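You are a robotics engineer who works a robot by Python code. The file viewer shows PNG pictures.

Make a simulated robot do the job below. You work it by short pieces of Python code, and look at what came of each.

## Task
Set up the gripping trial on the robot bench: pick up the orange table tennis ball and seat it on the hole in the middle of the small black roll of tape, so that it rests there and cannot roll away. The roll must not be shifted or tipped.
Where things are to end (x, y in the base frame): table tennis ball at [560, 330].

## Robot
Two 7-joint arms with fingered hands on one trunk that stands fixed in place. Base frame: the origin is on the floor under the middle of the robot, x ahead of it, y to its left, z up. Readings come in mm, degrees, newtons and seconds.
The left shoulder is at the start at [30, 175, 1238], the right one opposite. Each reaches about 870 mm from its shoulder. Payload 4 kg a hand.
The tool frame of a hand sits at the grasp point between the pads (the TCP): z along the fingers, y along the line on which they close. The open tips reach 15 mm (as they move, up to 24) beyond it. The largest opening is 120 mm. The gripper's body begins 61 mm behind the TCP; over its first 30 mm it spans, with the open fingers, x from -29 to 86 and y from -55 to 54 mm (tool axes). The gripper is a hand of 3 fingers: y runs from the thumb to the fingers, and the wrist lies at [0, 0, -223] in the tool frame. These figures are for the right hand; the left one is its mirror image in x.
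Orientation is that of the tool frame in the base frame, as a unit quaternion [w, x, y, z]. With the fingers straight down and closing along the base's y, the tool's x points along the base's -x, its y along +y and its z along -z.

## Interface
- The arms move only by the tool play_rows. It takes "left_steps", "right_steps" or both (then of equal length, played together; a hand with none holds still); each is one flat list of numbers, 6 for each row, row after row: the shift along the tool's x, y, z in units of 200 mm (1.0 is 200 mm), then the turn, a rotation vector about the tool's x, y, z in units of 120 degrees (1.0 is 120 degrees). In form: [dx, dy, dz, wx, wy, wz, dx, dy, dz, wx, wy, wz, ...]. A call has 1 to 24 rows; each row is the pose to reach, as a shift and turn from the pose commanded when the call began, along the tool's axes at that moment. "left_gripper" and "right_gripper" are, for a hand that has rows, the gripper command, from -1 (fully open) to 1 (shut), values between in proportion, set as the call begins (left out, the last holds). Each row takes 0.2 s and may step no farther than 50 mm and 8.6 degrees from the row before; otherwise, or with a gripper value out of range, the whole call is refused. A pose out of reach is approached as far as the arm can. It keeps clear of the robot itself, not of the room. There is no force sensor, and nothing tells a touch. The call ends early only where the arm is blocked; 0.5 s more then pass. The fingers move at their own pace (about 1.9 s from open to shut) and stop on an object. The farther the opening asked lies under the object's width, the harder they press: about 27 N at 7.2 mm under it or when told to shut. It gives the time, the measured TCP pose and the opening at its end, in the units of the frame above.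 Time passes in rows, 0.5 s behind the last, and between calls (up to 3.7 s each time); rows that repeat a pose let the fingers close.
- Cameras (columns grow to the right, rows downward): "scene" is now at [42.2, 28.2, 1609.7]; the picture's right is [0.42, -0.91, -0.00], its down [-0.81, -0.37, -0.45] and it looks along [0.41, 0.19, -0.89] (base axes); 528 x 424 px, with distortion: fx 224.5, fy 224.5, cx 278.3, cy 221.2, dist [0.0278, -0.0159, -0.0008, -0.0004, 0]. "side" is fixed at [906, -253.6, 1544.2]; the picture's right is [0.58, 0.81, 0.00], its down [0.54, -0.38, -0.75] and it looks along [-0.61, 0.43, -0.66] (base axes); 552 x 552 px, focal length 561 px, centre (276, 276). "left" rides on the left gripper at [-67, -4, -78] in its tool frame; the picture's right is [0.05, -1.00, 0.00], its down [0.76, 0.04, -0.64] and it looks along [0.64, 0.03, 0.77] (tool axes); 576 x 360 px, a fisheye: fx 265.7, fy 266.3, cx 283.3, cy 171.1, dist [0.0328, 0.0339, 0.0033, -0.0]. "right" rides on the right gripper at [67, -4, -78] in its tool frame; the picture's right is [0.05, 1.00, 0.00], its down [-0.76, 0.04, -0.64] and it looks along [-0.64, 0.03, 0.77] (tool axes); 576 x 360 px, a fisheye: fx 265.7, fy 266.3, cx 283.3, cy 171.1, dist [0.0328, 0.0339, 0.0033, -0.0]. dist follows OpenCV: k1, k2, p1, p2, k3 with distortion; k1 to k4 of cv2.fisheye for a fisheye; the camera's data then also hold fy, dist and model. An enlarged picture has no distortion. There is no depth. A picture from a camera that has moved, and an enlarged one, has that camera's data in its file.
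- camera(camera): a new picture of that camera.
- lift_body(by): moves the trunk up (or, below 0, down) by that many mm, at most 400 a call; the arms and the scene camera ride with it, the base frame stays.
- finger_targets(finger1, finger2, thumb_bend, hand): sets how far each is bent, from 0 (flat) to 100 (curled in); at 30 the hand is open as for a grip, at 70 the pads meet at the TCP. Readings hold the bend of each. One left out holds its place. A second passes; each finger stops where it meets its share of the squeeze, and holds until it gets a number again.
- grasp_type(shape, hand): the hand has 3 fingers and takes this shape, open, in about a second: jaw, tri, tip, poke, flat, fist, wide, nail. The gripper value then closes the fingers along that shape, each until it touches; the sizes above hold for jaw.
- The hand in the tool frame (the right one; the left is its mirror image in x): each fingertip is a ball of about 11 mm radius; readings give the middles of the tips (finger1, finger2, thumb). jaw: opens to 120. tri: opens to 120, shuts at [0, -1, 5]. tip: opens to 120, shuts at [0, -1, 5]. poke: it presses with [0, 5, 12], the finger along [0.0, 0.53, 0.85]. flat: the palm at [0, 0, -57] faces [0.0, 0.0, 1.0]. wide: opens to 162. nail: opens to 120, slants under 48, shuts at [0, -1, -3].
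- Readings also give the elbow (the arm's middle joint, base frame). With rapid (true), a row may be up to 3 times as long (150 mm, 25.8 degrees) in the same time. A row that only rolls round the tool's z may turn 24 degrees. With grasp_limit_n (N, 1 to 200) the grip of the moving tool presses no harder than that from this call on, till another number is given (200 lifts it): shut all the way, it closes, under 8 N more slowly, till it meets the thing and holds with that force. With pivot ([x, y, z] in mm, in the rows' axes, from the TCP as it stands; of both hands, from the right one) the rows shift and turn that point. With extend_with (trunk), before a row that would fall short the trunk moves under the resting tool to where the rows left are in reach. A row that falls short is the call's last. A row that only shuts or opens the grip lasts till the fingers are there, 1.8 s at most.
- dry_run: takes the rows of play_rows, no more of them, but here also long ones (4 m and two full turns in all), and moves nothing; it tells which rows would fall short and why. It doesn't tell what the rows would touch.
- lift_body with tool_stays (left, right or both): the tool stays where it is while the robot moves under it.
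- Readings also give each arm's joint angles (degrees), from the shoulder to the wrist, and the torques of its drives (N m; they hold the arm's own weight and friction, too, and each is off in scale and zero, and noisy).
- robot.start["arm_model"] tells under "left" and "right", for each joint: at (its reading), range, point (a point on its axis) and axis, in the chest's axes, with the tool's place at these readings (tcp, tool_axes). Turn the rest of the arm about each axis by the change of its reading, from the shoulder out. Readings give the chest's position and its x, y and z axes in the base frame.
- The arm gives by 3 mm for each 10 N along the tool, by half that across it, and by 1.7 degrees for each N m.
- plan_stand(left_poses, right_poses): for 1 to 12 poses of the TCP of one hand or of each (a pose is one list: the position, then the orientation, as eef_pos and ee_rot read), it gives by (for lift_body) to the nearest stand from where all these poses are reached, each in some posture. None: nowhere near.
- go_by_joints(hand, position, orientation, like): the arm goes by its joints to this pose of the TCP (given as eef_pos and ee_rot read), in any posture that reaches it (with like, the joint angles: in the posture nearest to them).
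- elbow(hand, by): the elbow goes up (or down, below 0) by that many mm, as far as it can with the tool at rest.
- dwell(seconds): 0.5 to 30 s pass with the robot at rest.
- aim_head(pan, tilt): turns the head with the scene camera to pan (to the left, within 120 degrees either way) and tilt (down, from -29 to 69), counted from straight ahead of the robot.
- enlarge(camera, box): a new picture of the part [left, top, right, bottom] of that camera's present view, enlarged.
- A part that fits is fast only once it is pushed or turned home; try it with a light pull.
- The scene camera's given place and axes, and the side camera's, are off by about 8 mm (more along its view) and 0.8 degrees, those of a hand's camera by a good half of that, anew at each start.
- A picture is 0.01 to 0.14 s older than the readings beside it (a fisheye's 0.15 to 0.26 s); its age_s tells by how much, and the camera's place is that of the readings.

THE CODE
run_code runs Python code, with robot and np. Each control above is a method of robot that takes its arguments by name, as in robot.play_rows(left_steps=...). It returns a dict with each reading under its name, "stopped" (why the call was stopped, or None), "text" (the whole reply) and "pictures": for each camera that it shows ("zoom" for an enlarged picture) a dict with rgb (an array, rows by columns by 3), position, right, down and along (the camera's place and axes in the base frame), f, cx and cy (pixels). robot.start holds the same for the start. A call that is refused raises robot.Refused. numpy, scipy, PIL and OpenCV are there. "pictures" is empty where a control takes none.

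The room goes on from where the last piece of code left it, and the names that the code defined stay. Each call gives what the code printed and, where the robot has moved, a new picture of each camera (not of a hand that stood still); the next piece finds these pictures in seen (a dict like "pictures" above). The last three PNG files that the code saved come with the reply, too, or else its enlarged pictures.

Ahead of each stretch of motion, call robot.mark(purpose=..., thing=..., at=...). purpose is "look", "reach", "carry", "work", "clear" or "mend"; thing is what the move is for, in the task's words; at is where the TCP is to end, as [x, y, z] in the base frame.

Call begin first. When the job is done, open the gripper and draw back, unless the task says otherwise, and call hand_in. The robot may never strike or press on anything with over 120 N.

Request:
begin()

```text
The code runs in /workdir/runs/start0.
t: 0.0
left_eef_pos: [493.9, 397.7, 1200.3]
left_ee_rot: [0.0, -0.001, 1.0, 0.0]
left_grip_width: 120.1
left_shape: jaw
left_bend: [30.0, 30.0, 30.0]
left_fingertips: [[-15.0, 71.5, 5.5], [15.7, 71.0, 4.9], [-0.2, -71.5, 2.9]]
left_joint angles: [12.2, 26.3, -7.7, 76.6, -16.4, 71.3, 75.6]
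left_joint torques: [-4.38, -14.52, 2.27, -5.65, -0.08, -0.1, 0.11]
left_elbow: [206.1, 311.0, 1488.0]
right_eef_pos: [517.8, -132.1, 1120.9]
right_ee_rot: [0.0, 0.0, 1.0, 0.0]
right_grip_width: 120.2
right_shape: jaw
right_bend: [30.0, 30.0, 30.0]
right_fingertips: [[15.4, 69.8, 4.6], [-15.2, 69.9, 5.0], [-0.3, -72.4, 2.6]]
right_joint angles: [-16.2, 37.4, -10.4, 90.8, -16.4, 56.2, -72.6]
right_joint torques: [-4.67, -14.99, 2.16, -5.64, 0.21, -0.06, 0.25]
right_elbow: [252.9, -203.9, 1483.6]
trunk travel left (down, up): [-300.0, 240.0]
chest position: [-0.4, 0.3, 1238.1]
chest axes: [[1.0, 0.0, -0.0004], [0.0, 1.0, 0.0], [0.0004, 0.0, 1.0]]
head pan, tilt: [24.6, 63.2]
at 0 s; pictures: scene, right, left, side
```

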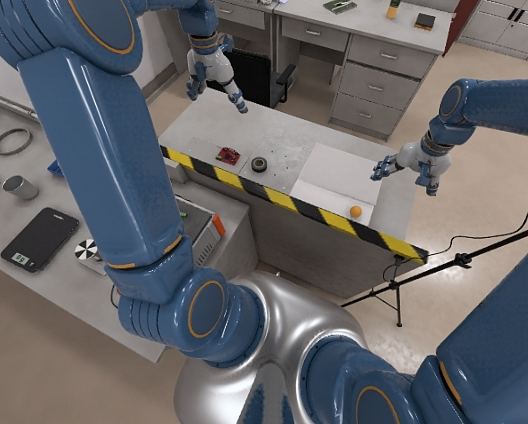

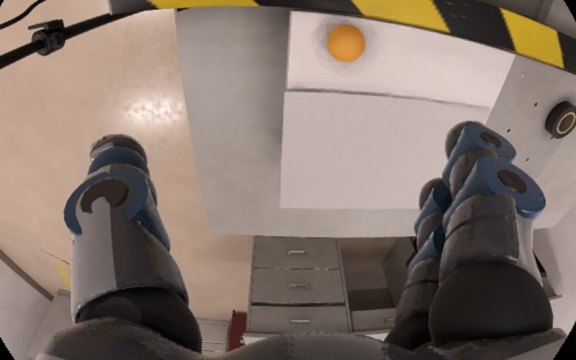

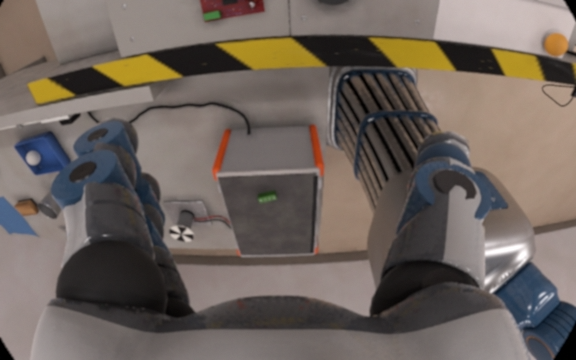

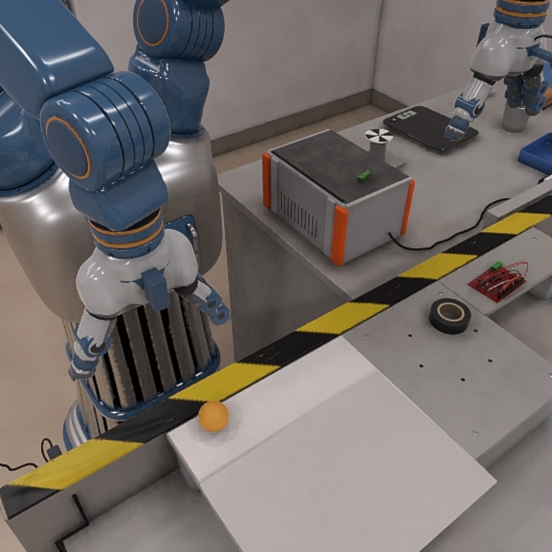

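```python
import json
s=robot.start
print(s.keys())
for k,v in s['pictures'].items():
    print(k,{a:b for a,b in v.items() if a!='rgb'})
print(s['arm_model'])
from PIL import Image
r=robot.enlarge(camera='side',box=[160,360,280,480])
print(r['text'])
zs1=r['pictures']['zoom']
r=robot.enlarge(camera='side',box=[400,260,510,370])
zs2=r['pictures']['zoom']
r=robot.enlarge(camera='scene',box=[200,120,400,280])
zc=r['pictures']['zoom']
print({a:b for a,b in zc.items() if a!='rgb'}, zc['rgb'].shape)
```

```text
dict_keys(['stopped', 'text', 't', 'left_eef_pos', 'left_ee_rot', 'left_grip_width', 'left_shape', 'left_bend', 'left_fingertips', 'left_joint angles', 'left_joint torques', 'left_elbow', 'right_eef_pos', 'right_ee_rot', 'right_grip_width', 'right_shape', 'right_bend', 'right_fingertips', 'right_joint angles', 'right_joint torques', 'right_elbow', 'trunk travel left (down, up)', 'chest position', 'chest axes', 'head pan, tilt', 'pictures', 'arm_model'])
scene {'position': array([  42.2,   28.2, 1609.7]), 'right': array([ 4.156e-01, -9.096e-01, -1.000e-04]), 'down': array([-0.812 , -0.3709, -0.4505]), 'along': array([ 0.4098,  0.1873, -0.8928]), 'f': 224.5, 'cx': 278.3, 'cy': 221.2, 'fy': 224.5, 'dist': array([ 0.0278, -0.0159, -0.0008, -0.0004,  0.    ]), 'model': 'radial', 'age_s': 0.09}
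right {'position': array([ 449.6, -135.5, 1198.2]), 'right': array([-5.580e-02,  9.984e-01,  8.000e-04]), 'down': array([0.7639, 0.0422, 0.644 ]), 'along': array([ 0.6429,  0.0365, -0.765 ]), 'f': 265.7, 'cx': 283.3, 'cy': 171.1, 'fy': 266.3, 'dist': array([ 0.0328,  0.0339,  0.0033, -0.    ]), 'model': 'fisheye', 'age_s': 0.231}
left {'position': array([ 561.9,  393.9, 1278.2]), 'right': array([-0.0547, -0.9985, -0.0011]), 'down': array([-0.7638,  0.0411,  0.6441]), 'along': array([-0.6431,  0.0361, -0.765 ]), 'f': 265.7, 'cx': 283.3, 'cy': 171.1, 'fy': 266.3, 'dist': array([ 0.0328,  0.0339,  0.0033, -0.    ]), 'model': 'fisheye', 'age_s': 0.239}
side {'position': array([ 906. , -253.6, 1544.2]), 'right': array([0.5799, 0.8147, 0.    ]), 'down': array([ 0.5394, -0.384 , -0.7494]), 'along': array([-0.6105,  0.4346, -0.6621]), 'f': 560.8, 'cx': 276.0, 'cy': 276.0, 'age_s': 0.084}
{'left': {'at': [12.16, 26.34, -7.75, 76.6, -16.39, 71.3, 75.55], 'range': [[-129.0, 129.0], [-84.0, 118.0], [-147.0, 147.0], [2.0, 147.0], [-164.0, 164.0], [-115.0, 115.0], [-172.0, 172.0]], 'point': [[29.5, 120.1, -150.1], [29.5, 175.0, 0.2], [72.7, 214.4, 81.1], [203.9, 311.8, 251.0], [302.3, 347.6, 252.3], [494.0, 397.0, 185.4], [494.0, 397.0, 115.4]], 'axis': [[-0.0004, 0.3429, 0.9394], [-0.2105, 0.9183, -0.3353], [-0.4333, -0.3951, -0.81], [-0.3268, 0.9065, -0.2673], [-0.9175, -0.2363, 0.32], [-0.2495, 0.9684, 0.0], [-0.0005, -0.0001, 1.0]], 'slides': [False, False, False, False, False, False, False], 'tcp': [494.1, 397.0, -37.2], 'tool_axes': [[-1.0, 0.0001, -0.0005], [0.0001, 1.0, 0.0001], [0.0005, 0.0001, -1.0]]}, 'right': {'at': [-16.16, 37.36, -10.39, 90.82, -16.43, 56.15, -72.62], 'range': [[-129.0, 129.0], [-84.0, 118.0], [-147.0, 147.0], [2.0, 147.0], [-164.0, 164.0], [-115.0, 115.0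], [-172.0, 172.0]], 'point': [[29.5, -120.2, -150.1], [29.5, -175.1, 0.2], [87.6, -186.4, 80.6], [252.2, -204.1, 248.4], [351.5, -183.7, 222.4], [517.1, -131.8, 106.1], [517.2, -131.8, 36.1]], 'axis': [[0.0004, 0.3429, -0.9394], [-0.2785, 0.9022, 0.3293], [0.5825, -0.1139, 0.8048], [-0.1363, 0.9624, 0.2348], [0.7929, 0.2481, -0.5566], [-0.2988, 0.9543, -0.0002], [0.0004, 0.0, -1.0]], 'slides': [False, False, False, False, False, False, False], 'tcp': [517.2, -131.8, -116.5], 'tool_axes': [[-1.0, 0.0, -0.0004], [0.0, 1.0, 0.0], [0.0004, 0.0, -1.0]]}}
4.60 times; it has an f, cx and cy of its own
{'position': array([  42.2,   28.2, 1609.7]), 'right': array([ 4.156e-01, -9.096e-01, -1.000e-04]), 'down': array([-0.812 , -0.3709, -0.4505]), 'along': array([ 0.4098,  0.1873, -0.8928]), 'f': 595.9, 'cx': 207.0, 'cy': 268.0, 'age_s': 0.09} (425, 528, 3)
at 0 s; pictures: 002_zoom.png, 003_zoom.png, 004_zoom.png
```

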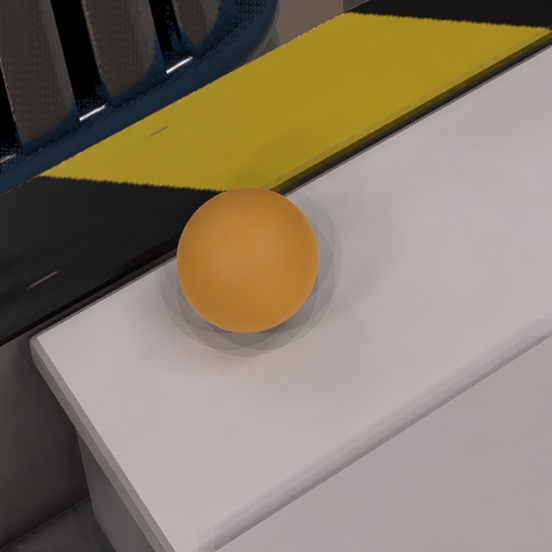

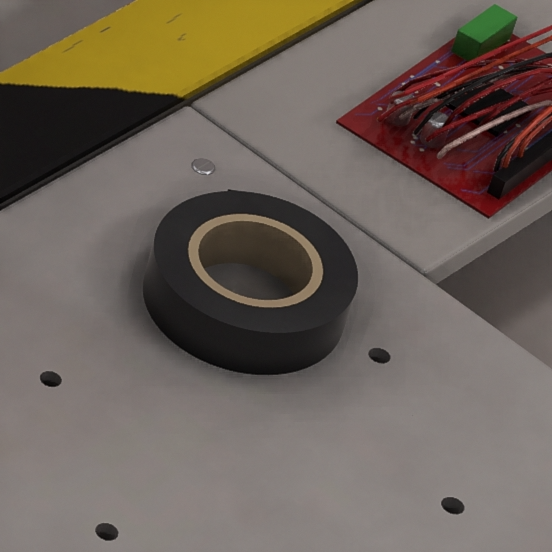

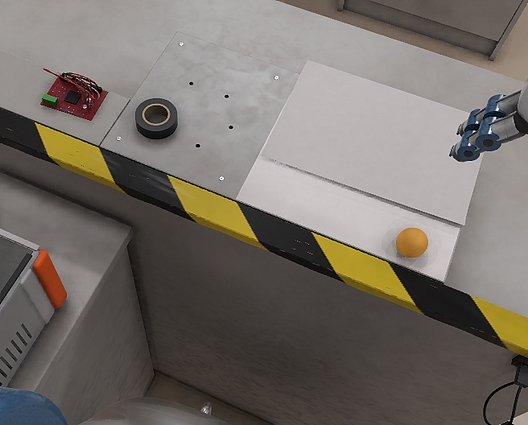

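```python
import cv2
from scipy.spatial.transform import Rotation as Rot
def ray(c,u,v):
    m=c.get('model')
    fy=c.get('fy',c['f'])
    K=np.array([[c['f'],0,c['cx']],[0,fy,c['cy']],[0,0,1.]])
    p=np.array([[[u,v]]],float)
    if m=='fisheye': x,y=cv2.fisheye.undistortPoints(p,K,np.array(c['dist'],float))[0,0]
    elif m=='radial': x,y=cv2.undistortPoints(p,K,np.array(c['dist'],float))[0,0]
    else: x,y=(u-c['cx'])/c['f'],(v-c['cy'])/fy
    d=x*np.array(c['right'])+y*np.array(c['down'])+np.array(c['along'])
    return np.array(c['position'],float),d/np.linalg.norm(d)
def proj(c,P):
    P=np.atleast_2d(np.array(P,float))-c['position']
    X=np.stack([P@c['right'],P@c['down'],P@c['along']],1)
    m=c.get('model'); fy=c.get('fy',c['f'])
    K=np.array([[c['f'],0,c['cx']],[0,fy,c['cy']],[0,0,1.]])
    if m=='fisheye': return cv2.fisheye.projectPoints(X[None],np.zeros(3),np.zeros(3),K,np.array(c['dist'],float))[0][0]
    if m=='radial': return cv2.projectPoints(X,np.zeros(3),np.zeros(3),K,np.array(c['dist'],float))[0][:,0]
    return np.stack([X[:,0]/X[:,2]*c['f']+c['cx'],X[:,1]/X[:,2]*fy+c['cy']],1)
def tri(rays):
    A=np.zeros((3,3));b=np.zeros(3)
    for o,d in rays:
        M=np.eye(3)-np.outer(d,d);A+=M;b+=M@o
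    P=np.linalg.solve(A,b)
    return P,[round(float(np.linalg.norm(np.cross(P-o,d))),1) for o,d in rays]
def atz(r,z):
    o,d=r; return o+d*(z-o[2])/d[2]
def ballfit(c,show=False):
    hsv=cv2.cvtColor(np.ascontiguousarray(c['rgb']),cv2.COLOR_RGB2HSV)
    m=((hsv[...,0]>=10)&(hsv[...,0]<=20)&(hsv[...,1]>110)&(hsv[...,2]>90)).astype(np.uint8)
    m=cv2.morphologyEx(m,cv2.MORPH_OPEN,np.ones((3,3),np.uint8))
    cs,_=cv2.findContours(m,cv2.RETR_EXTERNAL,cv2.CHAIN_APPROX_NONE)
    best=max(cs,key=lambda k:cv2.contourArea(k)*(4*np.pi*cv2.contourArea(k)/max(1,cv2.arcLength(k,True))**2)**3)
    pts=best[:,0,:].astype(float)
    D=np.array([ray(c,u,v)[1] for u,v in pts])
    w=np.ones(len(D),bool)
    for i in range(4):
        n=np.linalg.lstsq(D[w],np.ones(w.sum()),rcond=None)[0]
        ax=n/np.linalg.norm(n); a=np.arccos(D@ax); r=np.median(a)
        w=np.abs(a-r)<max(2*np.std(a[w]),0.5/c['f'])
    r+=0.5/c['f']
    return np.array(c['position']),ax,r,pts.mean(0)
P=s['pictures']
r=robot.enlarge(camera='scene',box=[335,192,375,232]); zb=r['pictures']['zoom']
r=robot.enlarge(camera='right',box=[306,5,386,85]); zr=r['pictures']['zoom']
R=[]
for c in [zs1,zb,zr]:
    o,ax,r_,pm=ballfit(c); print(pm,ax,np.degrees(r_),'dist if 40',20/np.sin(r_),o+ax*20/np.sin(r_)); R.append((o,ax))
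print(tri(R)); print(tri(R[:2])); print(tri([R[0],R[2]])); print(tri(R[1:]))
r=robot.enlarge(camera='scene',box=[239,144,279,184]); zt=r['pictures']['zoom']
```

```text
[246.58024691 259.32345679] [-0.52082983  0.23920278 -0.81946221] 1.511564358851056 dist if 40 758.1870531551368 [511.11356803 -72.2395465  922.89435917]
[271.78753541 207.83852691] [ 0.55490348 -0.10335224 -0.82546983] 1.3758659161500482 dist if 40 832.9487015436174 [504.40613405 -57.88711635 922.12597675]
[269.35775862 301.52011494] [ 0.19746895  0.23527475 -0.9516574 ] 3.9586407950100737 dist if 40 289.70241302041455 [506.80723006 -67.34033618 922.50255502]
(array([507.82510624, -64.65368896, 914.65562316]), [5.5, 6.0, 1.0])
(array([507.33282131, -64.22943973, 914.68792515]), [5.8, 5.8])
(array([507.57574447, -68.42626202, 917.70157813]), [2.2, 2.2])
(array([511.58147143, -61.56020632, 908.18738686]), [2.7, 2.7])
at 0 s; pictures: 005_zoom.png, 006_zoom.png, 007_zoom.png
```

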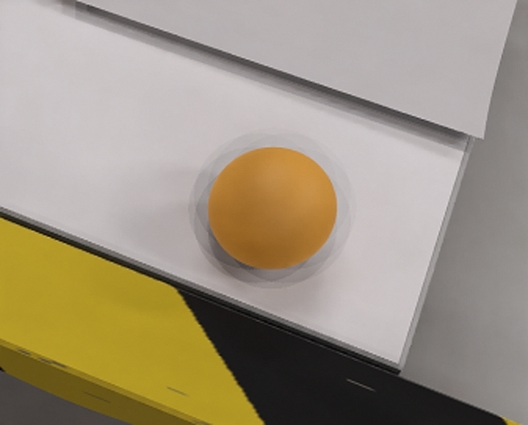

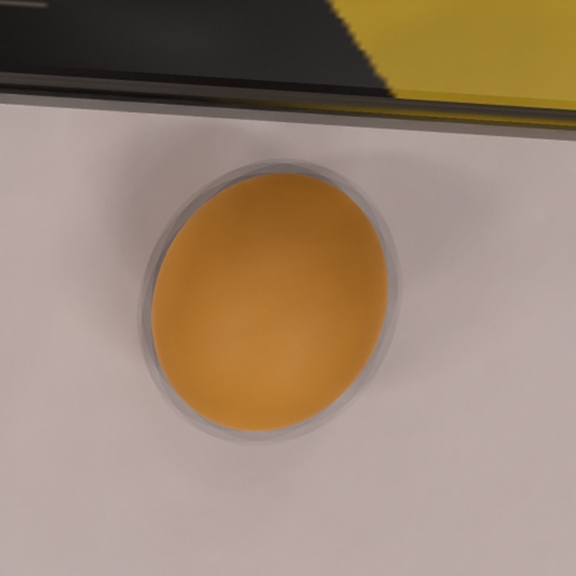

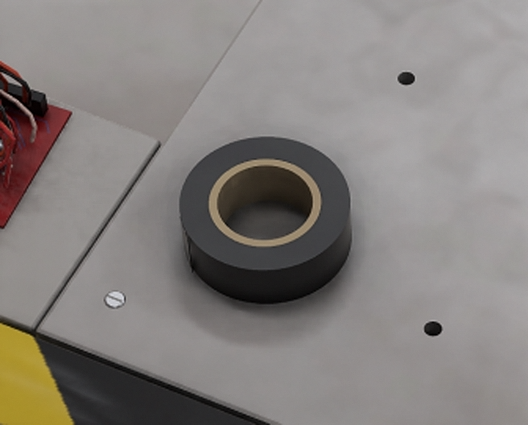

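```python
print('roll top',tri([ray(zs2,256,260),ray(zt,265.5,202.5)]))
for z in (910,915,920,925):
    print(z,atz(ray(zs2,256,260),z),atz(ray(zt,265.5,202.5),z))
# screw, holes
print('screw',tri([ray(zs2,203,166),ray(zt,115,298)]))
print('hole',tri([ray(zs2,379,355),ray(zt,406,78)]))
print('hole',tri([ray(zs2,50,379),ray(zt,433,328)]))
print('ledge corner',tri([ray(zs1,33,340),ray(zb,402,367)]))
r=robot.enlarge(camera='right',box=[486,75,576,165]); zrr=r['pictures']['zoom']
r=robot.enlarge(camera='left',box=[280,0,400,90]); zl=r['pictures']['zoom']
r=robot.enlarge(camera='side',box=[0,200,352,552]); zsw=r['pictures']['zoom']
```

```text
roll top (array([557.25582131, 341.80511171, 917.97357227]), [7.2, 7.2])
910 [553.08994358 339.86383938 910.        ] [568.33880638 352.97749666 910.        ]
915 [555.87226821 335.18500117 915.        ] [564.57906073 350.65666275 915.        ]
920 [558.65459285 330.50616295 920.        ] [560.81931508 348.33582885 920.        ]
925 [561.43691748 325.82732474 925.        ] [557.05956943 346.01499494 925.        ]
screw (array([506.5076684 , 379.5602731 , 899.88581615]), [8.0, 8.0])
hole (array([617.42667542, 314.82413763, 940.52492914]), [3.3, 3.3])
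hole (array([544.86300197, 267.80914533, 898.17254197]), [7.3, 7.3])
ledge corner (array([ 481.67477356, -122.77995105,  892.95620357]), [5.5, 5.5])
at 0 s; pictures: 008_zoom.png, 009_zoom.png, 010_zoom.png
```

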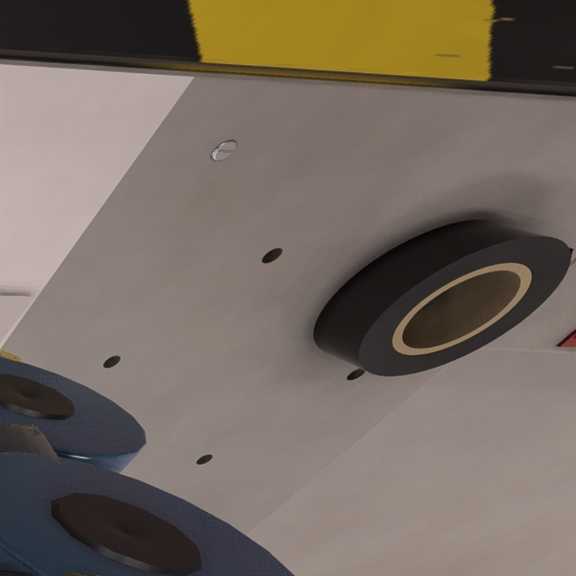

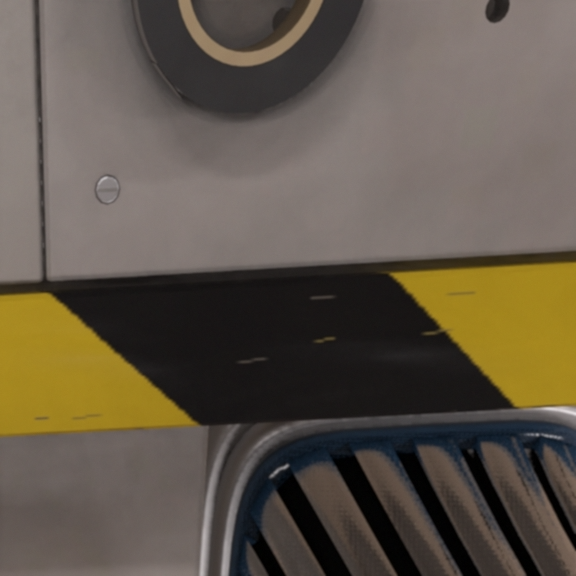

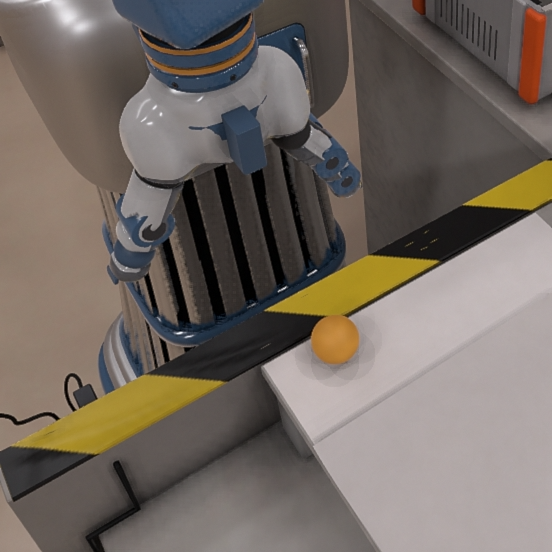

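```python
# stand clamp
print('clamp',tri([ray(P['scene'],462,260),ray(P['right'],47,38)]))
# rail stripe corner (far edge) near the ball : right zoom (395,97), scene zoom (178,288), side zoom(225,190)
print('rail far',tri([ray(zr,393,95),ray(zb,177,288)]))
print('rail near', tri([ray(zs1,38,176),ray(zb,262,422)]))
print('rail corner at roll',tri([ray(zl,50,293),ray(zs2,183,96),ray(zt,33,335)]))
print('plate corner at roll',tri([ray(zl,48,279),ray(zs2,188,107),ray(zt,40,328)]))
print('screw',tri([ray(zl,107,189),ray(zs2,203,166),ray(zt,115,298)]))
print('roll',tri([ray(zrr,463,308),ray(zs2,256,260)]))
def ring(c,z,lo=(8,50,110),hi=(25,130,255)):
    hsv=cv2.cvtColor(np.ascontiguousarray(c['rgb']),cv2.COLOR_RGB2HSV)
    m=cv2.inRange(hsv,lo,hi)
    cs,_=cv2.findContours(m,cv2.RETR_LIST,cv2.CHAIN_APPROX_NONE)
    cs=sorted(cs,key=cv2.contourArea)[::-1][:2]
    out=[]
    for k in cs:
        Q=np.array([atz(ray(c,u,v),z)[:2] for u,v in k[:,0,:]])
        A=np.c_[2*Q,np.ones(len(Q))];x=np.linalg.lstsq(A,(Q**2).sum(1),rcond=None)[0]
        r=np.sqrt(x[2]+x[0]**2+x[1]**2)
        out.append((x[:2].round(1),round(r,2),np.std(np.linalg.norm(Q-x[:2],axis=1)).round(2)))
    return out
print(ring(zs2,919)); print(ring(zt,919))
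print('outer',atz(ray(zs2,154,240),919),atz(ray(zs2,358,277),919))
for z in (898,900,902): print('bottom',z,atz(ray(zs2,262,374),z), 'top',atz(ray(zs2,270,332),919))
q=[0,0,1,0]
print('left',robot.plan_stand(left_poses=[[507,-66,932]+q,[560,330,945]+q])['text'])
print('right',robot.plan_stand(right_poses=[[507,-66,932]+q,[560,330,945]+q])['text'])
```

```text
clamp (array([ 487.94533014, -422.66458655,  907.2561047 ]), [7.0, 7.0])
rail far (array([479.26956947, -42.95313185, 892.46788943]), [2.4, 2.4])
rail near (array([437.3821422 , -90.79767065, 899.74020835]), [11.5, 11.5])
rail corner at roll (array([480.74744207, 393.04104103, 904.4218877 ]), [6.5, 5.4, 10.8])
plate corner at roll (array([484.7080783 , 392.84991049, 902.89137261]), [5.8, 6.3, 10.8])
screw (array([508.18163791, 374.22643476, 903.5318132 ]), [5.7, 6.4, 10.8])
roll (array([555.12139732, 335.92644901, 917.62902678]), [2.6, 2.6])
[(array([557.7, 331.3]), np.float64(20.33), np.float64(0.11)), (array([557.7, 331.3]), np.float64(17.63), np.float64(0.12))]
[(array([561.6, 349.3]), np.float64(20.66), np.float64(0.18)), (array([561.7, 349.2]), np.float64(17.99), np.float64(0.16))]
outer [533.41730972 312.08457456 919.        ] [581.54639435 351.5447198  919.        ]
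bottom 898 [581.31079726 314.23390416 898.        ] top [581.5542441  311.10817055 919.        ]
bottom 900 [582.31571587 312.47644856 900.        ] top [581.5542441  311.10817055 919.        ]
bottom 902 [583.32063448 310.71899296 902.        ] top [581.5542441  311.10817055 919.        ]
left by: None
right by: None
at 0 s; pictures: scene, side
```

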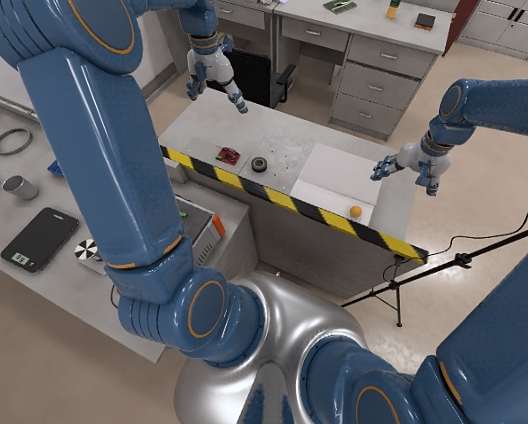

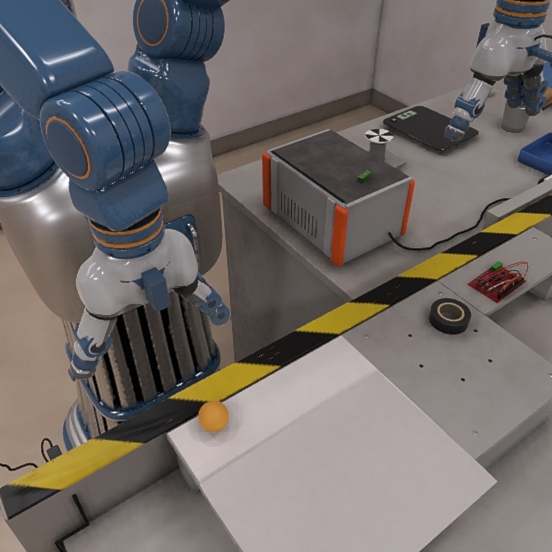

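```python
for h in ('left','right'):
    for p in ([507,-66,932],[507,-66,1000],[560,330,945],[560,330,1000]):
        r=robot.plan_stand(**{h+'_poses':[p+q]})
        print(h,p,r['text'])
def quat2R(q): return Rot.from_quat([q[1],q[2],q[3],q[0]])
def R2quat(R):
    x,y,z,w=R.as_quat(); return [w,x,y,z]
R0=quat2R([0,0,1,0])
def rows_from(p0,Rc,poses):
    out=[]
    for p,Rp in poses:
        out+=list(Rc.inv().apply(np.array(p,float)-p0)/200)+list(np.degrees((Rc.inv()*Rp).as_rotvec())/120)
    return [float(x) for x in out]
pl=np.array(s['left_eef_pos']); pr=np.array(s['right_eef_pos'])
print(robot.dry_run(left_steps=rows_from(pl,R0,[([560,330,1000],R0),([560,330,945],R0)]))['text'])
print(robot.dry_run(left_steps=rows_from(pl,R0,[([507,100,1050],R0),([507,0,1000],R0),([507,-66,1000],R0),([507,-66,932],R0)]))['text'])
print(robot.dry_run(right_steps=rows_from(pr,R0,[([507,-66,1000],R0),([507,-66,932],R0),([507,-66,1000],R0),([530,100,1000],R0),([540,200,1000],R0),([560,330,1000],R0)]))['text'])
```

```text
left [507, -66, 932] by: 200.0
left [507, -66, 1000] by: 200.0
left [560, 330, 945] by: 0.0
left [560, 330, 1000] by: 0.0
right [507, -66, 932] by: 0.0
right [507, -66, 1000] by: 0.0
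right [560, 330, 945] by: None
right [560, 330, 1000] by: None
every row is in reach
left fingertips at the last pose, as now bent (base frame): [[576.0, 400.0, 940.0], [546.0, 400.0, 940.0], [561.0, 257.0, 942.0]]
left hand would fall short: row 3, 4 (row 3: the arm would meet the other arm; short by 38.0 mm and 0.0 degrees; the last pose is in reach with the trunk moved by 150.0 mm; with extend_with the robot looks for a place from which the rows are in reach)
left fingertips at the last pose, as now bent (base frame): [[523.0, 4.0, 927.0], [493.0, 4.0, 927.0], [508.0, -139.0, 929.0]]
right hand would fall short: row 6 (row 6: the arm is stretched; short by 113.0 mm and 0.0 degrees; no clear posture reaches the last pose from here; with extend_with the robot looks for a place from which the rows are in reach)
right fingertips at the last pose, as now bent (base frame): [[545.0, 400.0, 995.0], [575.0, 400.0, 996.0], [560.0, 258.0, 998.0]]
at 0 s; pictures: scene, side
```

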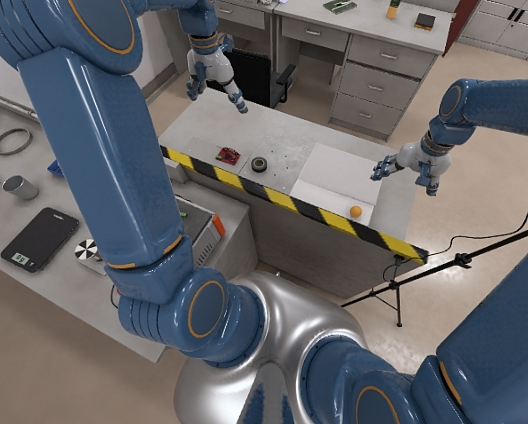

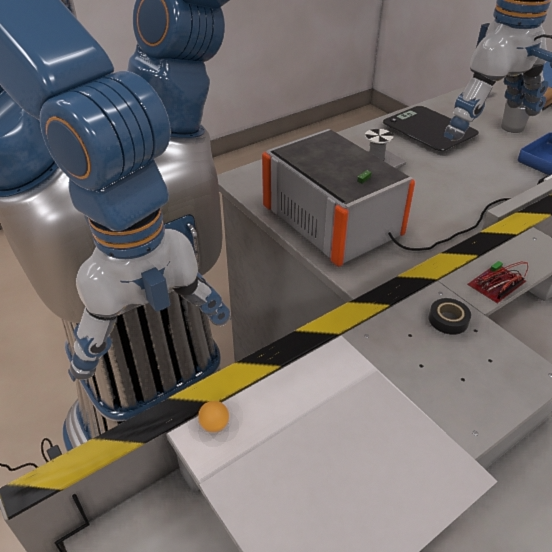

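```python
def ease(n): 
    t=np.arange(1,n+1)/n; return 0.5*t+0.5*(3*t**2-2*t**3)
def bez(pts,ts):
    from math import comb
    pts=np.array(pts,float);n=len(pts)-1
    return np.array([sum(comb(n,i)*(1-t)**(n-i)*t**i*pts[i] for i in range(n+1)) for t in ts])
n=14
L=bez([pl,[500,200,1130],[507,-50,1080],[507,-66,1000]],ease(n))
for tgt in ([370,-250,1140],[400,-260,1140],[340,-260,1140]):
    Rr=list(bez([pr,tgt],ease(7)))+[np.array(tgt,float)]*(n-7)
    ex=[[507,-66,965],[507,-66,932],[507,-60,990],[530,130,1000],[560,330,990],[560,330,945]]
    LL=list(L)+ex; RR=Rr+[tgt]*len(ex)
    print(tgt,robot.dry_run(left_steps=rows_from(pl,R0,[(p,R0) for p in LL]),right_steps=rows_from(pr,R0,[(p,R0) for p in RR]))['text'])
print(np.linalg.norm(np.diff(np.vstack([pl,L]),axis=0),axis=1))
```

```text
[370, -250, 1140] every row is in reach
left fingertips at the last pose, as now bent (base frame): [[576.0, 400.0, 940.0], [546.0, 400.0, 940.0], [561.0, 257.0, 942.0]]
right fingertips at the last pose, as now bent (base frame): [[355.0, -180.0, 1136.0], [385.0, -180.0, 1136.0], [370.0, -322.0, 1138.0]]
[400, -260, 1140] every row is in reach
left fingertips at the last pose, as now bent (base frame): [[576.0, 400.0, 940.0], [546.0, 400.0, 940.0], [561.0, 257.0, 942.0]]
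right fingertips at the last pose, as now bent (base frame): [[385.0, -190.0, 1136.0], [415.0, -190.0, 1136.0], [400.0, -332.0, 1138.0]]
[340, -260, 1140] every row is in reach
left fingertips at the last pose, as now bent (base frame): [[576.0, 400.0, 940.0], [546.0, 400.0, 940.0], [561.0, 257.0, 942.0]]
right fingertips at the last pose, as now bent (base frame): [[325.0, -190.0, 1136.0], [355.0, -190.0, 1136.0], [340.0, -332.0, 1138.0]]
[27.29720352 36.14102122 43.60431602 49.2970191  52.81242083 53.84269658
 52.28083111 48.29113189 42.33569338 35.14816046 27.64527357 20.75387642
 15.11207798 10.69319513]
at 0 s; pictures: scene, side
```

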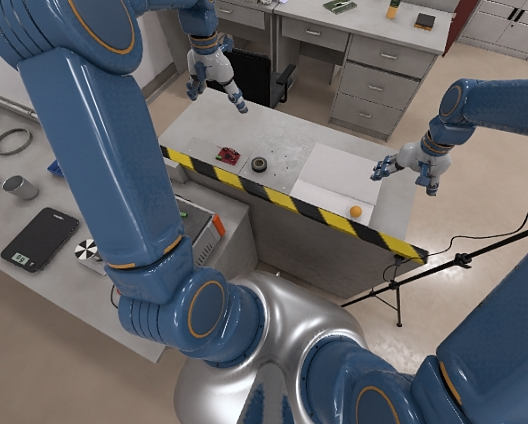

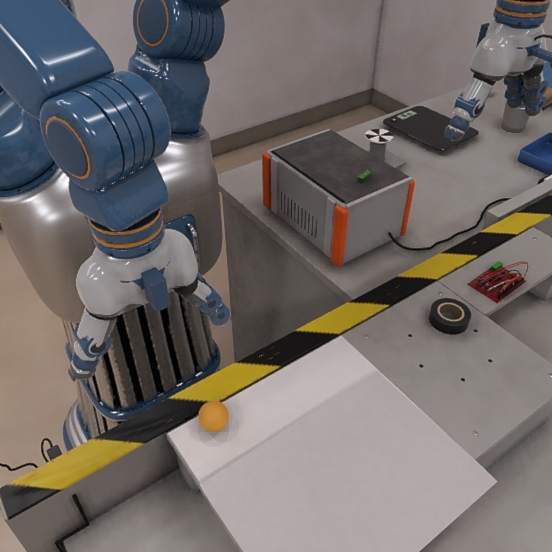

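```python
n=16
tgt=[370,-250,1140]
L=bez([pl,[500,200,1130],[507,-50,1075],[507,-66,990]],ease(n))
Rr=list(bez([pr,tgt],ease(7)))+[np.array(tgt,float)]*(n-7)
print(np.linalg.norm(np.diff(np.vstack([pl,L]),axis=0),axis=1).max())
robot.mark(purpose='reach',thing='table tennis ball',at=[507,-66,990])
r1=robot.play_rows(left_steps=rows_from(pl,R0,[(p,R0) for p in L]),right_steps=rows_from(pr,R0,[(p,R0) for p in Rr]),left_gripper=-0.1)
cmd=np.array([507,-66,990.])
print(r1['text'])
```

```text
47.2705057274068
t: 3.8
left_eef_pos: [508.2, -68.6, 989.1]
left_ee_rot: [0.0, -0.001, 1.0, 0.0]
left_grip_width: 65.8
left_shape: jaw
left_bend: [48.0, 48.0, 48.0]
left_fingertips: [[-15.0, 43.4, 5.7], [15.2, 44.0, 5.6], [-0.8, -45.8, 3.5]]
left_joint angles: [-26.9, 63.5, -3.6, 79.9, -20.4, 47.2, 130.4]
left_joint torques: [-5.26, -17.83, 2.11, -4.62, -0.07, -0.2, 0.11]
left_elbow: [310.2, 81.5, 1394.4]
right_eef_pos: [369.5, -251.6, 1139.4]
right_ee_rot: [0.0, 0.0, 1.0, 0.0]
right_grip_width: 120.2
right_shape: jaw
right_bend: [30.0, 30.0, 30.0]
right_fingertips: [[15.4, 69.8, 4.6], [-15.2, 69.9, 5.0], [-0.3, -72.4, 2.6]]
right_joint angles: [-9.4, 9.5, -15.6, 123.1, -23.7, 48.1, -80.0]
right_joint torques: [-2.42, -8.56, 2.61, -4.88, 0.2, -0.06, 0.23]
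right_elbow: [119.0, -280.7, 1545.7]
left joints allow a turn about the tool's z of: [330.0, -90.0]
right joints allow a turn about the tool's z of: [320.0, -90.0]
trunk travel left (down, up): [-300.0, 240.0]
chest position: [-0.3, -1.5, 1238.4]
chest axes: [[1.0, 0.0, -0.0003], [0.0, 1.0, -0.0001], [0.0003, 0.0001, 1.0]]
head pan, tilt: [24.6, 63.2]
at 4 s; pictures: scene, right, left, side
```

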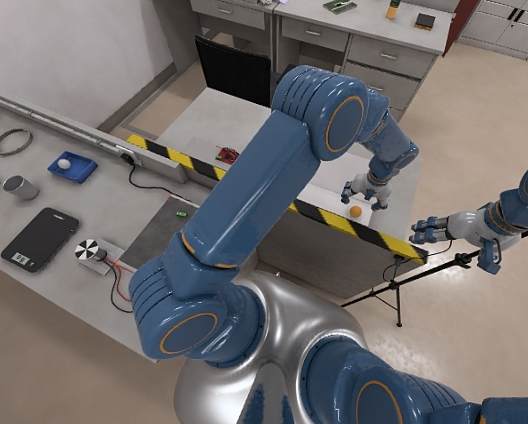

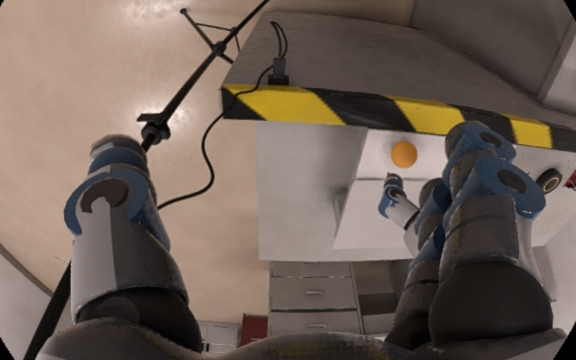

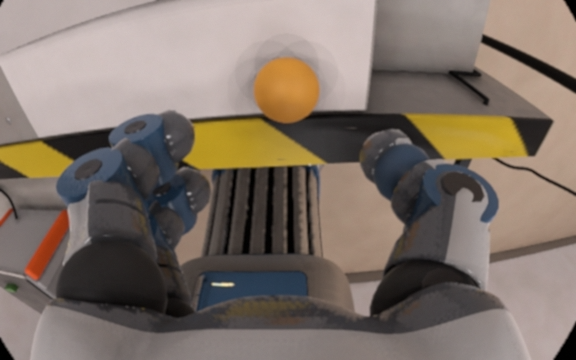

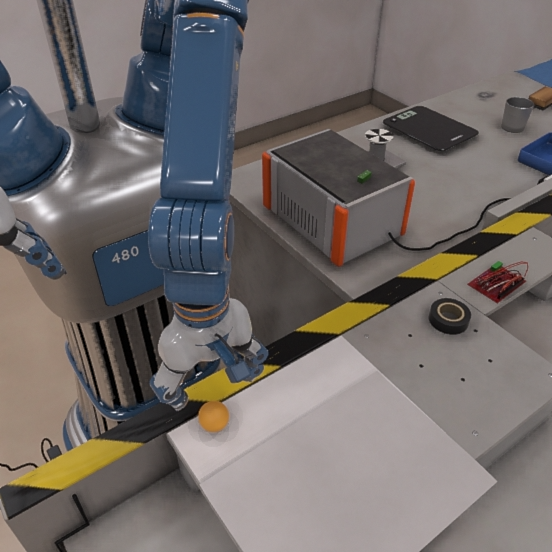

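```python
S1=dict(seen)
print({a:b for a,b in S1['left'].items() if a!='rgb'})
z1=robot.enlarge(camera='left',box=[237,40,337,140])['pictures']['zoom']
o,ax,r_,pm=ballfit(z1); print(np.degrees(r_),20/np.sin(r_),o+ax*20/np.sin(r_)); rl1=(o,ax)
z2=robot.enlarge(camera='right',box=[374,124,434,184])['pictures']['zoom']
o,ax,r_,pm=ballfit(z2); print(np.degrees(r_),20/np.sin(r_),o+ax*20/np.sin(r_)); rr1=(o,ax)
print(tri([rl1,rr1,R[2]]), tri([R[2],rr1]))
def tips(r,h='left'):
    return np.array(r[h+'_eef_pos'])+quat2R(r[h+'_ee_rot']).apply(np.array(r[h+'_fingertips']))
T=tips(r1); print(T)
def circ(c,C,rad,n=90):
    v=np.array(C)-c['position'];d=np.linalg.norm(v);v/=d
    a=np.cross(v,[0,1,0.1]);a/=np.linalg.norm(a);b=np.cross(v,a)
    al=np.arcsin(rad/d);t=np.linspace(0,2*np.pi,n)
    return proj(c,c['position']+d*(np.cos(al)*v+np.sin(al)*(np.outer(np.cos(t),a)+np.outer(np.sin(t),b))))
def draw(c,items,name,sc=2):
    im=cv2.resize(np.ascontiguousarray(c['rgb']),None,fx=sc,fy=sc,interpolation=cv2.INTER_CUBIC)
    for pts,col in items:
        for u,v in pts: cv2.circle(im,(int(round((u+.5)*sc-.5)),int(round((v+.5)*sc-.5))),1,col,-1)
    Image.fromarray(im).save(name)
zf=robot.enlarge(camera='left',box=[110,80,240,230])['pictures']['zoom']
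zth=robot.enlarge(camera='left',box=[340,100,460,230])['pictures']['zoom']
zsd=robot.enlarge(camera='side',box=[140,310,280,450])['pictures']['zoom']
for c,nm in ((zf,'a.png'),(zth,'b.png'),(zsd,'c.png')):
    draw(c,[(circ(c,t,11,40),(0,255,0)) for t in T],nm,sc=2)
```

```text
{'position': array([ 574.7,  -71.3, 1065.4]), 'right': array([-5.340e-02, -9.985e-01, -1.000e-04]), 'down': array([-0.7633,  0.0408,  0.6448]), 'along': array([-0.6439,  0.0345, -0.7644]), 'f': 265.7, 'cx': 283.3, 'cy': 171.1, 'fy': 266.3, 'dist': array([ 0.0328,  0.0339,  0.0033, -0.    ]), 'model': 'fisheye', 'age_s': 0.256}
6.990863479845511 164.32359284388517 [510.97938281 -69.93261597 913.94024834]
2.8207516109312905 406.4089213941073 [508.8609174  -66.68269139 923.44285632]
(array([510.31375766, -67.1985064 , 919.50132873]), [3.9, 2.6, 2.9]) (array([506.05256481, -68.77229469, 927.16502257]), [0.4, 0.4])
[[ 523.11317009  -25.17008683  983.4       ]
 [ 492.91203049  -24.63048797  983.5       ]
 [ 509.09159831 -114.3983084   985.6       ]]
at 4 s; pictures: a.png, b.png, c.png
```

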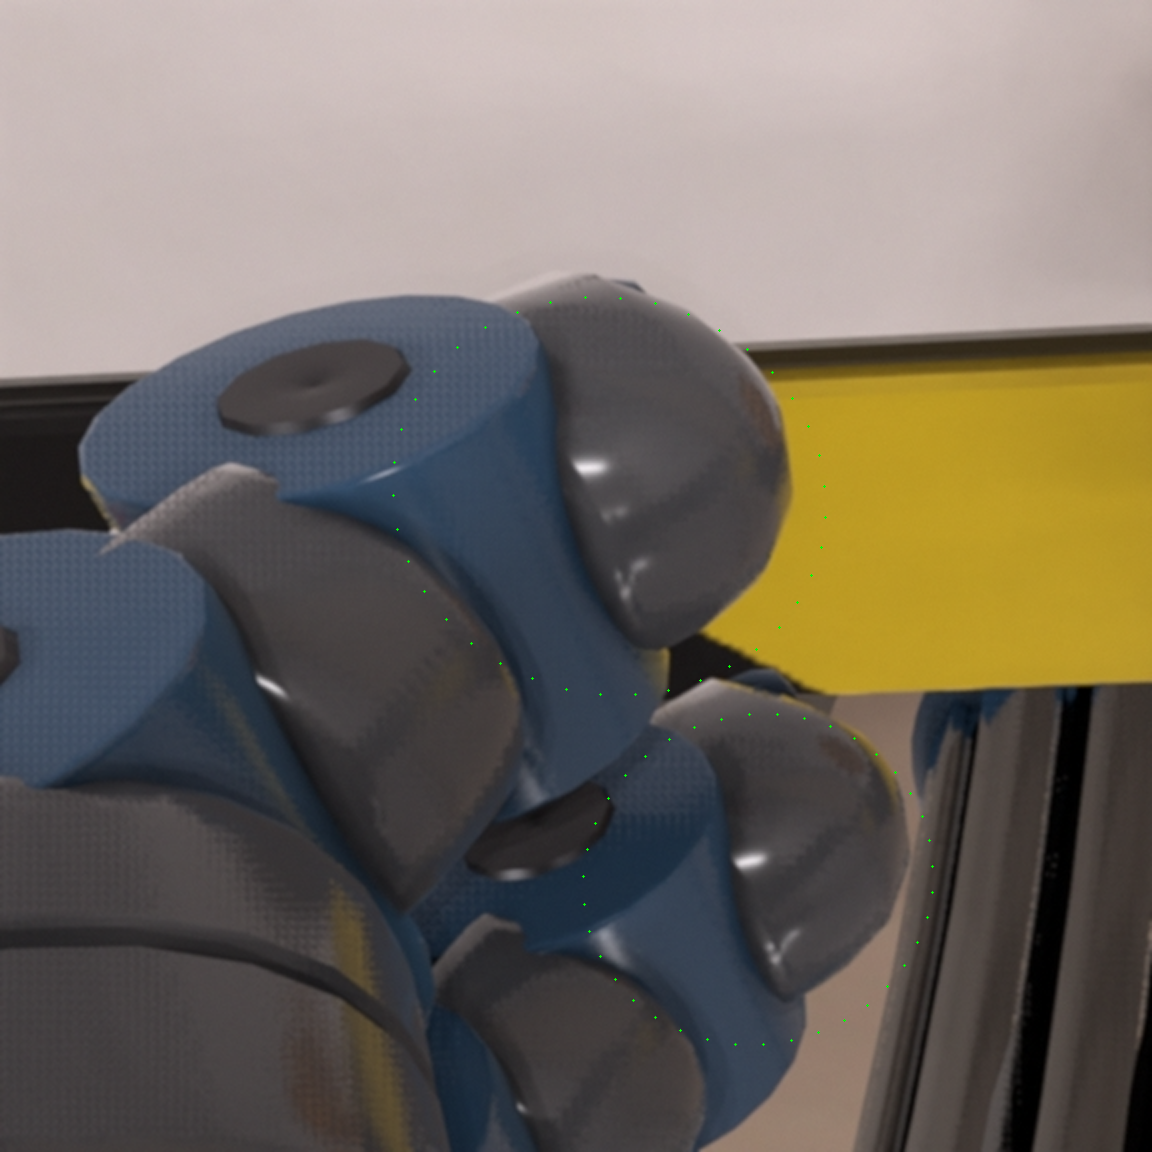

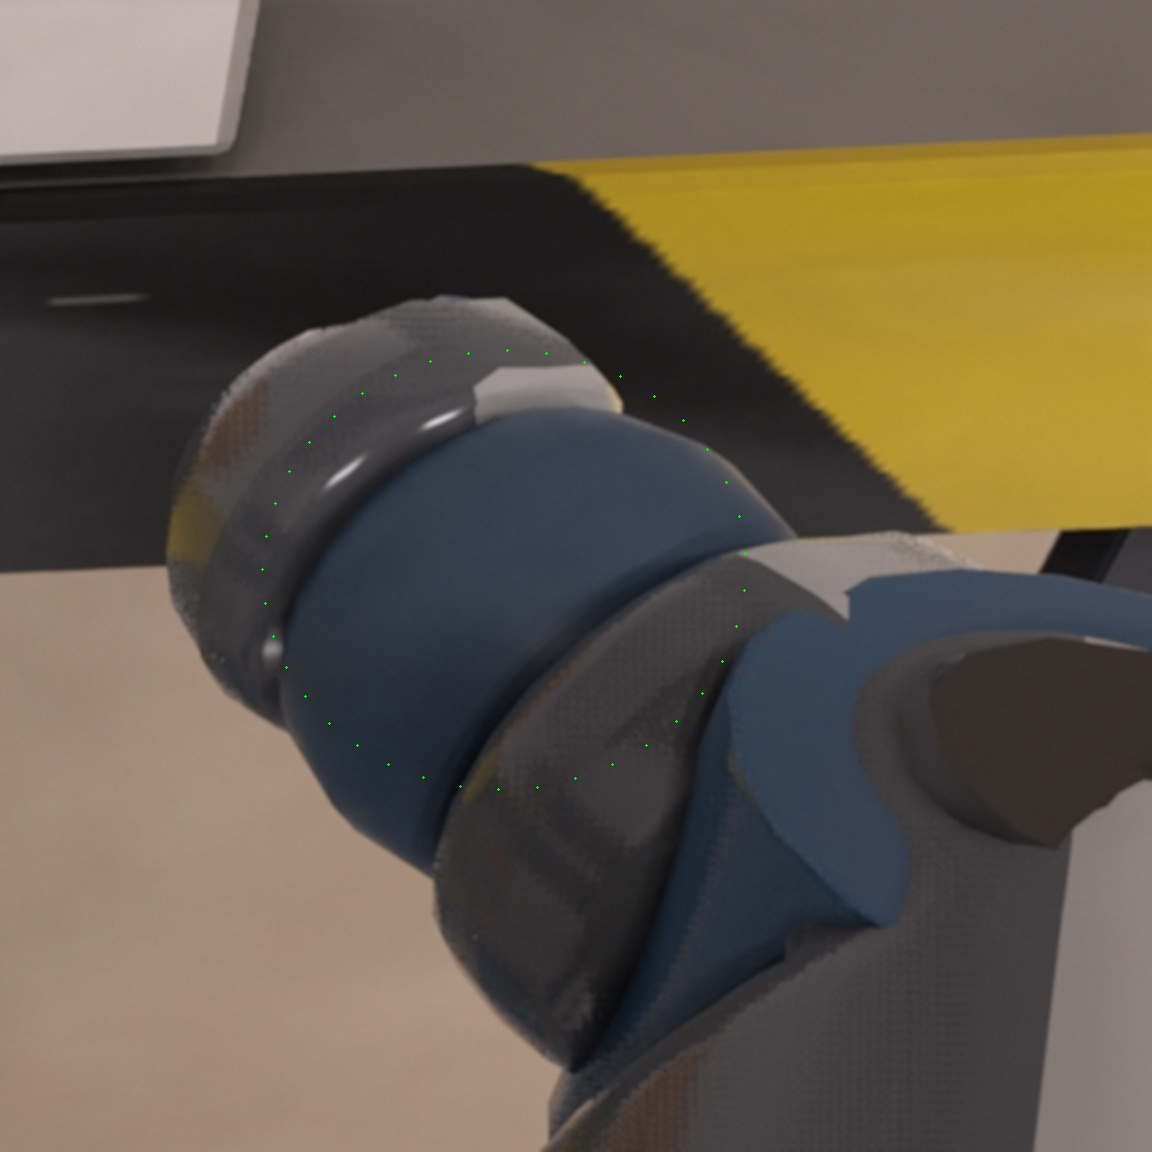

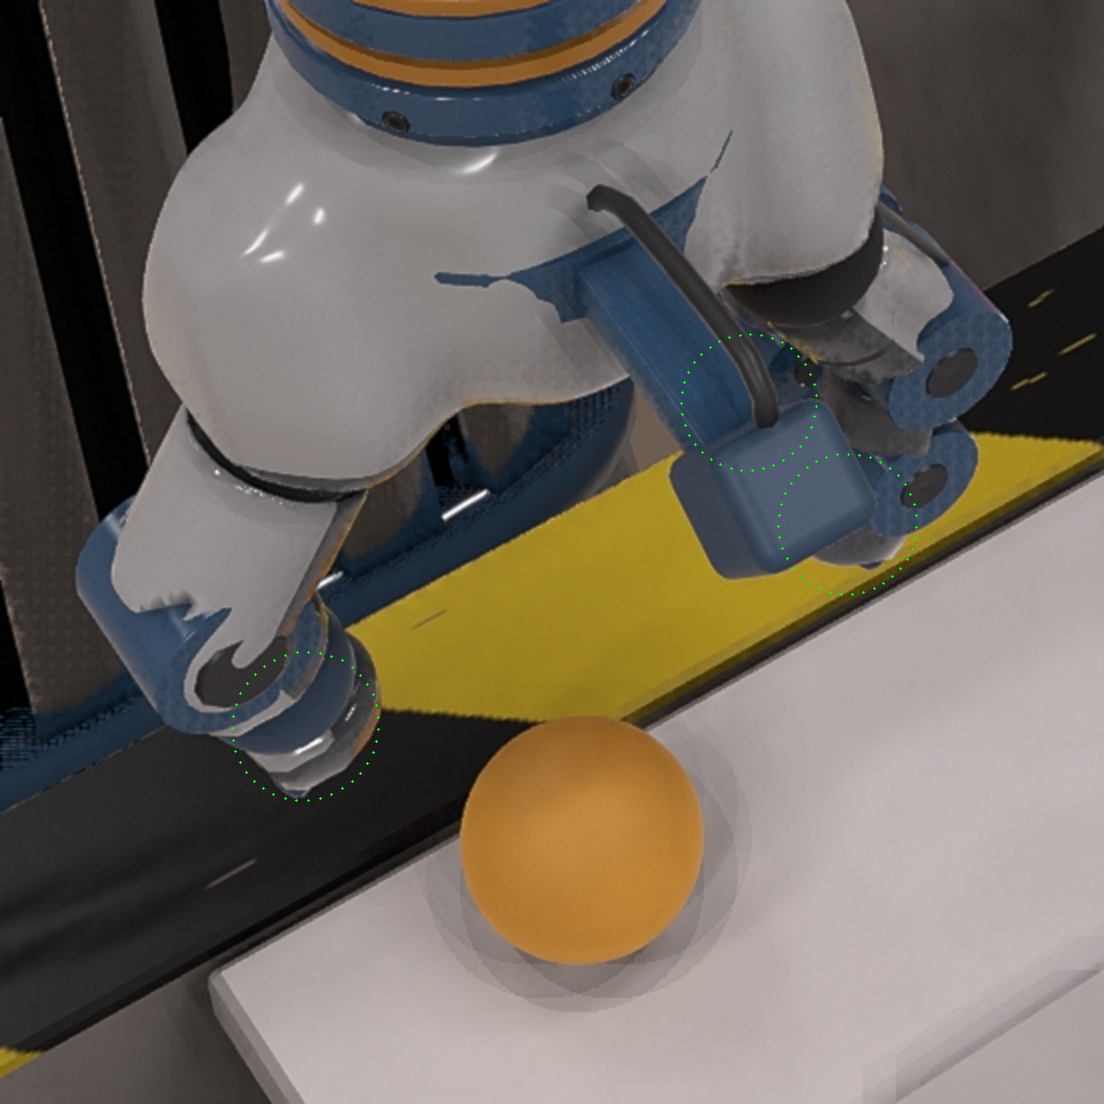

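```python
def move(r,pts,**kw):
    p0=np.array(r['left_eef_pos'])
    return robot.play_rows(left_steps=rows_from(p0,R0,[(p,R0) for p in pts]),**kw)
p0=np.array(r1['left_eef_pos']); g=[510,-71,929.5]
robot.mark(purpose='reach',thing='table tennis ball',at=g)
r2=move(r1,bez([p0,[510,-71,960],g],ease(5)),left_gripper=0.06)
print(r2['text'])
z3=robot.enlarge(camera='left',box=[140,50,440,290])['pictures']['zoom']
o,ax,r_,pm=ballfit(z3); print(np.degrees(r_),20/np.sin(r_),o+ax*20/np.sin(r_)); rl2=(o,ax)
T=tips(r2);print(T)
zsd2=robot.enlarge(camera='side',box=[155,360,275,480])['pictures']['zoom']
zr2=robot.enlarge(camera='right',box=[360,115,450,205])['pictures']['zoom']
for c,nm in ((z3,'a.png'),(zr2,'b.png'),(zsd2,'c.png')):
    draw(c,[(circ(c,t,11,60),(0,255,0)) for t in T],nm,sc=2)
```

```text
t: 5.2
left_eef_pos: [509.0, -70.6, 929.0]
left_ee_rot: [-0.001, -0.001, 1.0, 0.0]
left_grip_width: 56.8
left_shape: jaw
left_bend: [52.0, 52.0, 51.0]
left_fingertips: [[-14.7, 39.0, 4.5], [15.0, 39.0, 3.9], [0.5, -39.8, 2.8]]
left_joint angles: [-25.9, 70.8, -5.0, 77.4, -20.5, 42.1, 130.5]
left_joint torques: [-5.47, -17.95, 1.89, -3.65, -0.13, -0.2, 0.12]
left_elbow: [326.0, 71.6, 1356.8]
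right_eef_pos: [369.6, -251.7, 1139.4]
right_ee_rot: [0.0, 0.0, 1.0, 0.0]
right_grip_width: 120.2
right_shape: jaw
right_bend: [30.0, 30.0, 30.0]
right_fingertips: [[15.4, 69.8, 4.6], [-15.2, 69.9, 5.0], [-0.3, -72.4, 2.6]]
right_joint angles: [-9.4, 9.5, -15.6, 123.1, -23.7, 48.1, -80.0]
right_joint torques: [-2.37, -8.44, 2.75, -4.7, 0.21, -0.07, 0.25]
right_elbow: [119.0, -280.7, 1545.7]
left joints allow a turn about the tool's z of: [330.0, -90.0]
trunk travel left (down, up): [-300.0, 240.0]
chest position: [-0.2, -1.5, 1238.4]
chest axes: [[1.0, 0.0, -0.0004], [0.0, 1.0, 0.0], [0.0004, 0.0, 1.0]]
head pan, tilt: [24.6, 63.2]
10.155243222006998 113.43277830064275 [513.06966898 -70.02481368 914.13144447]
[[ 523.61294137  -31.57068706  924.47068706]
 [ 493.91426017  -31.63008574  925.13008574]
 [ 508.57400185 -110.400926    926.200926  ]]
at 5 s; pictures: scene, left, side, a.png, b.png, c.png
```

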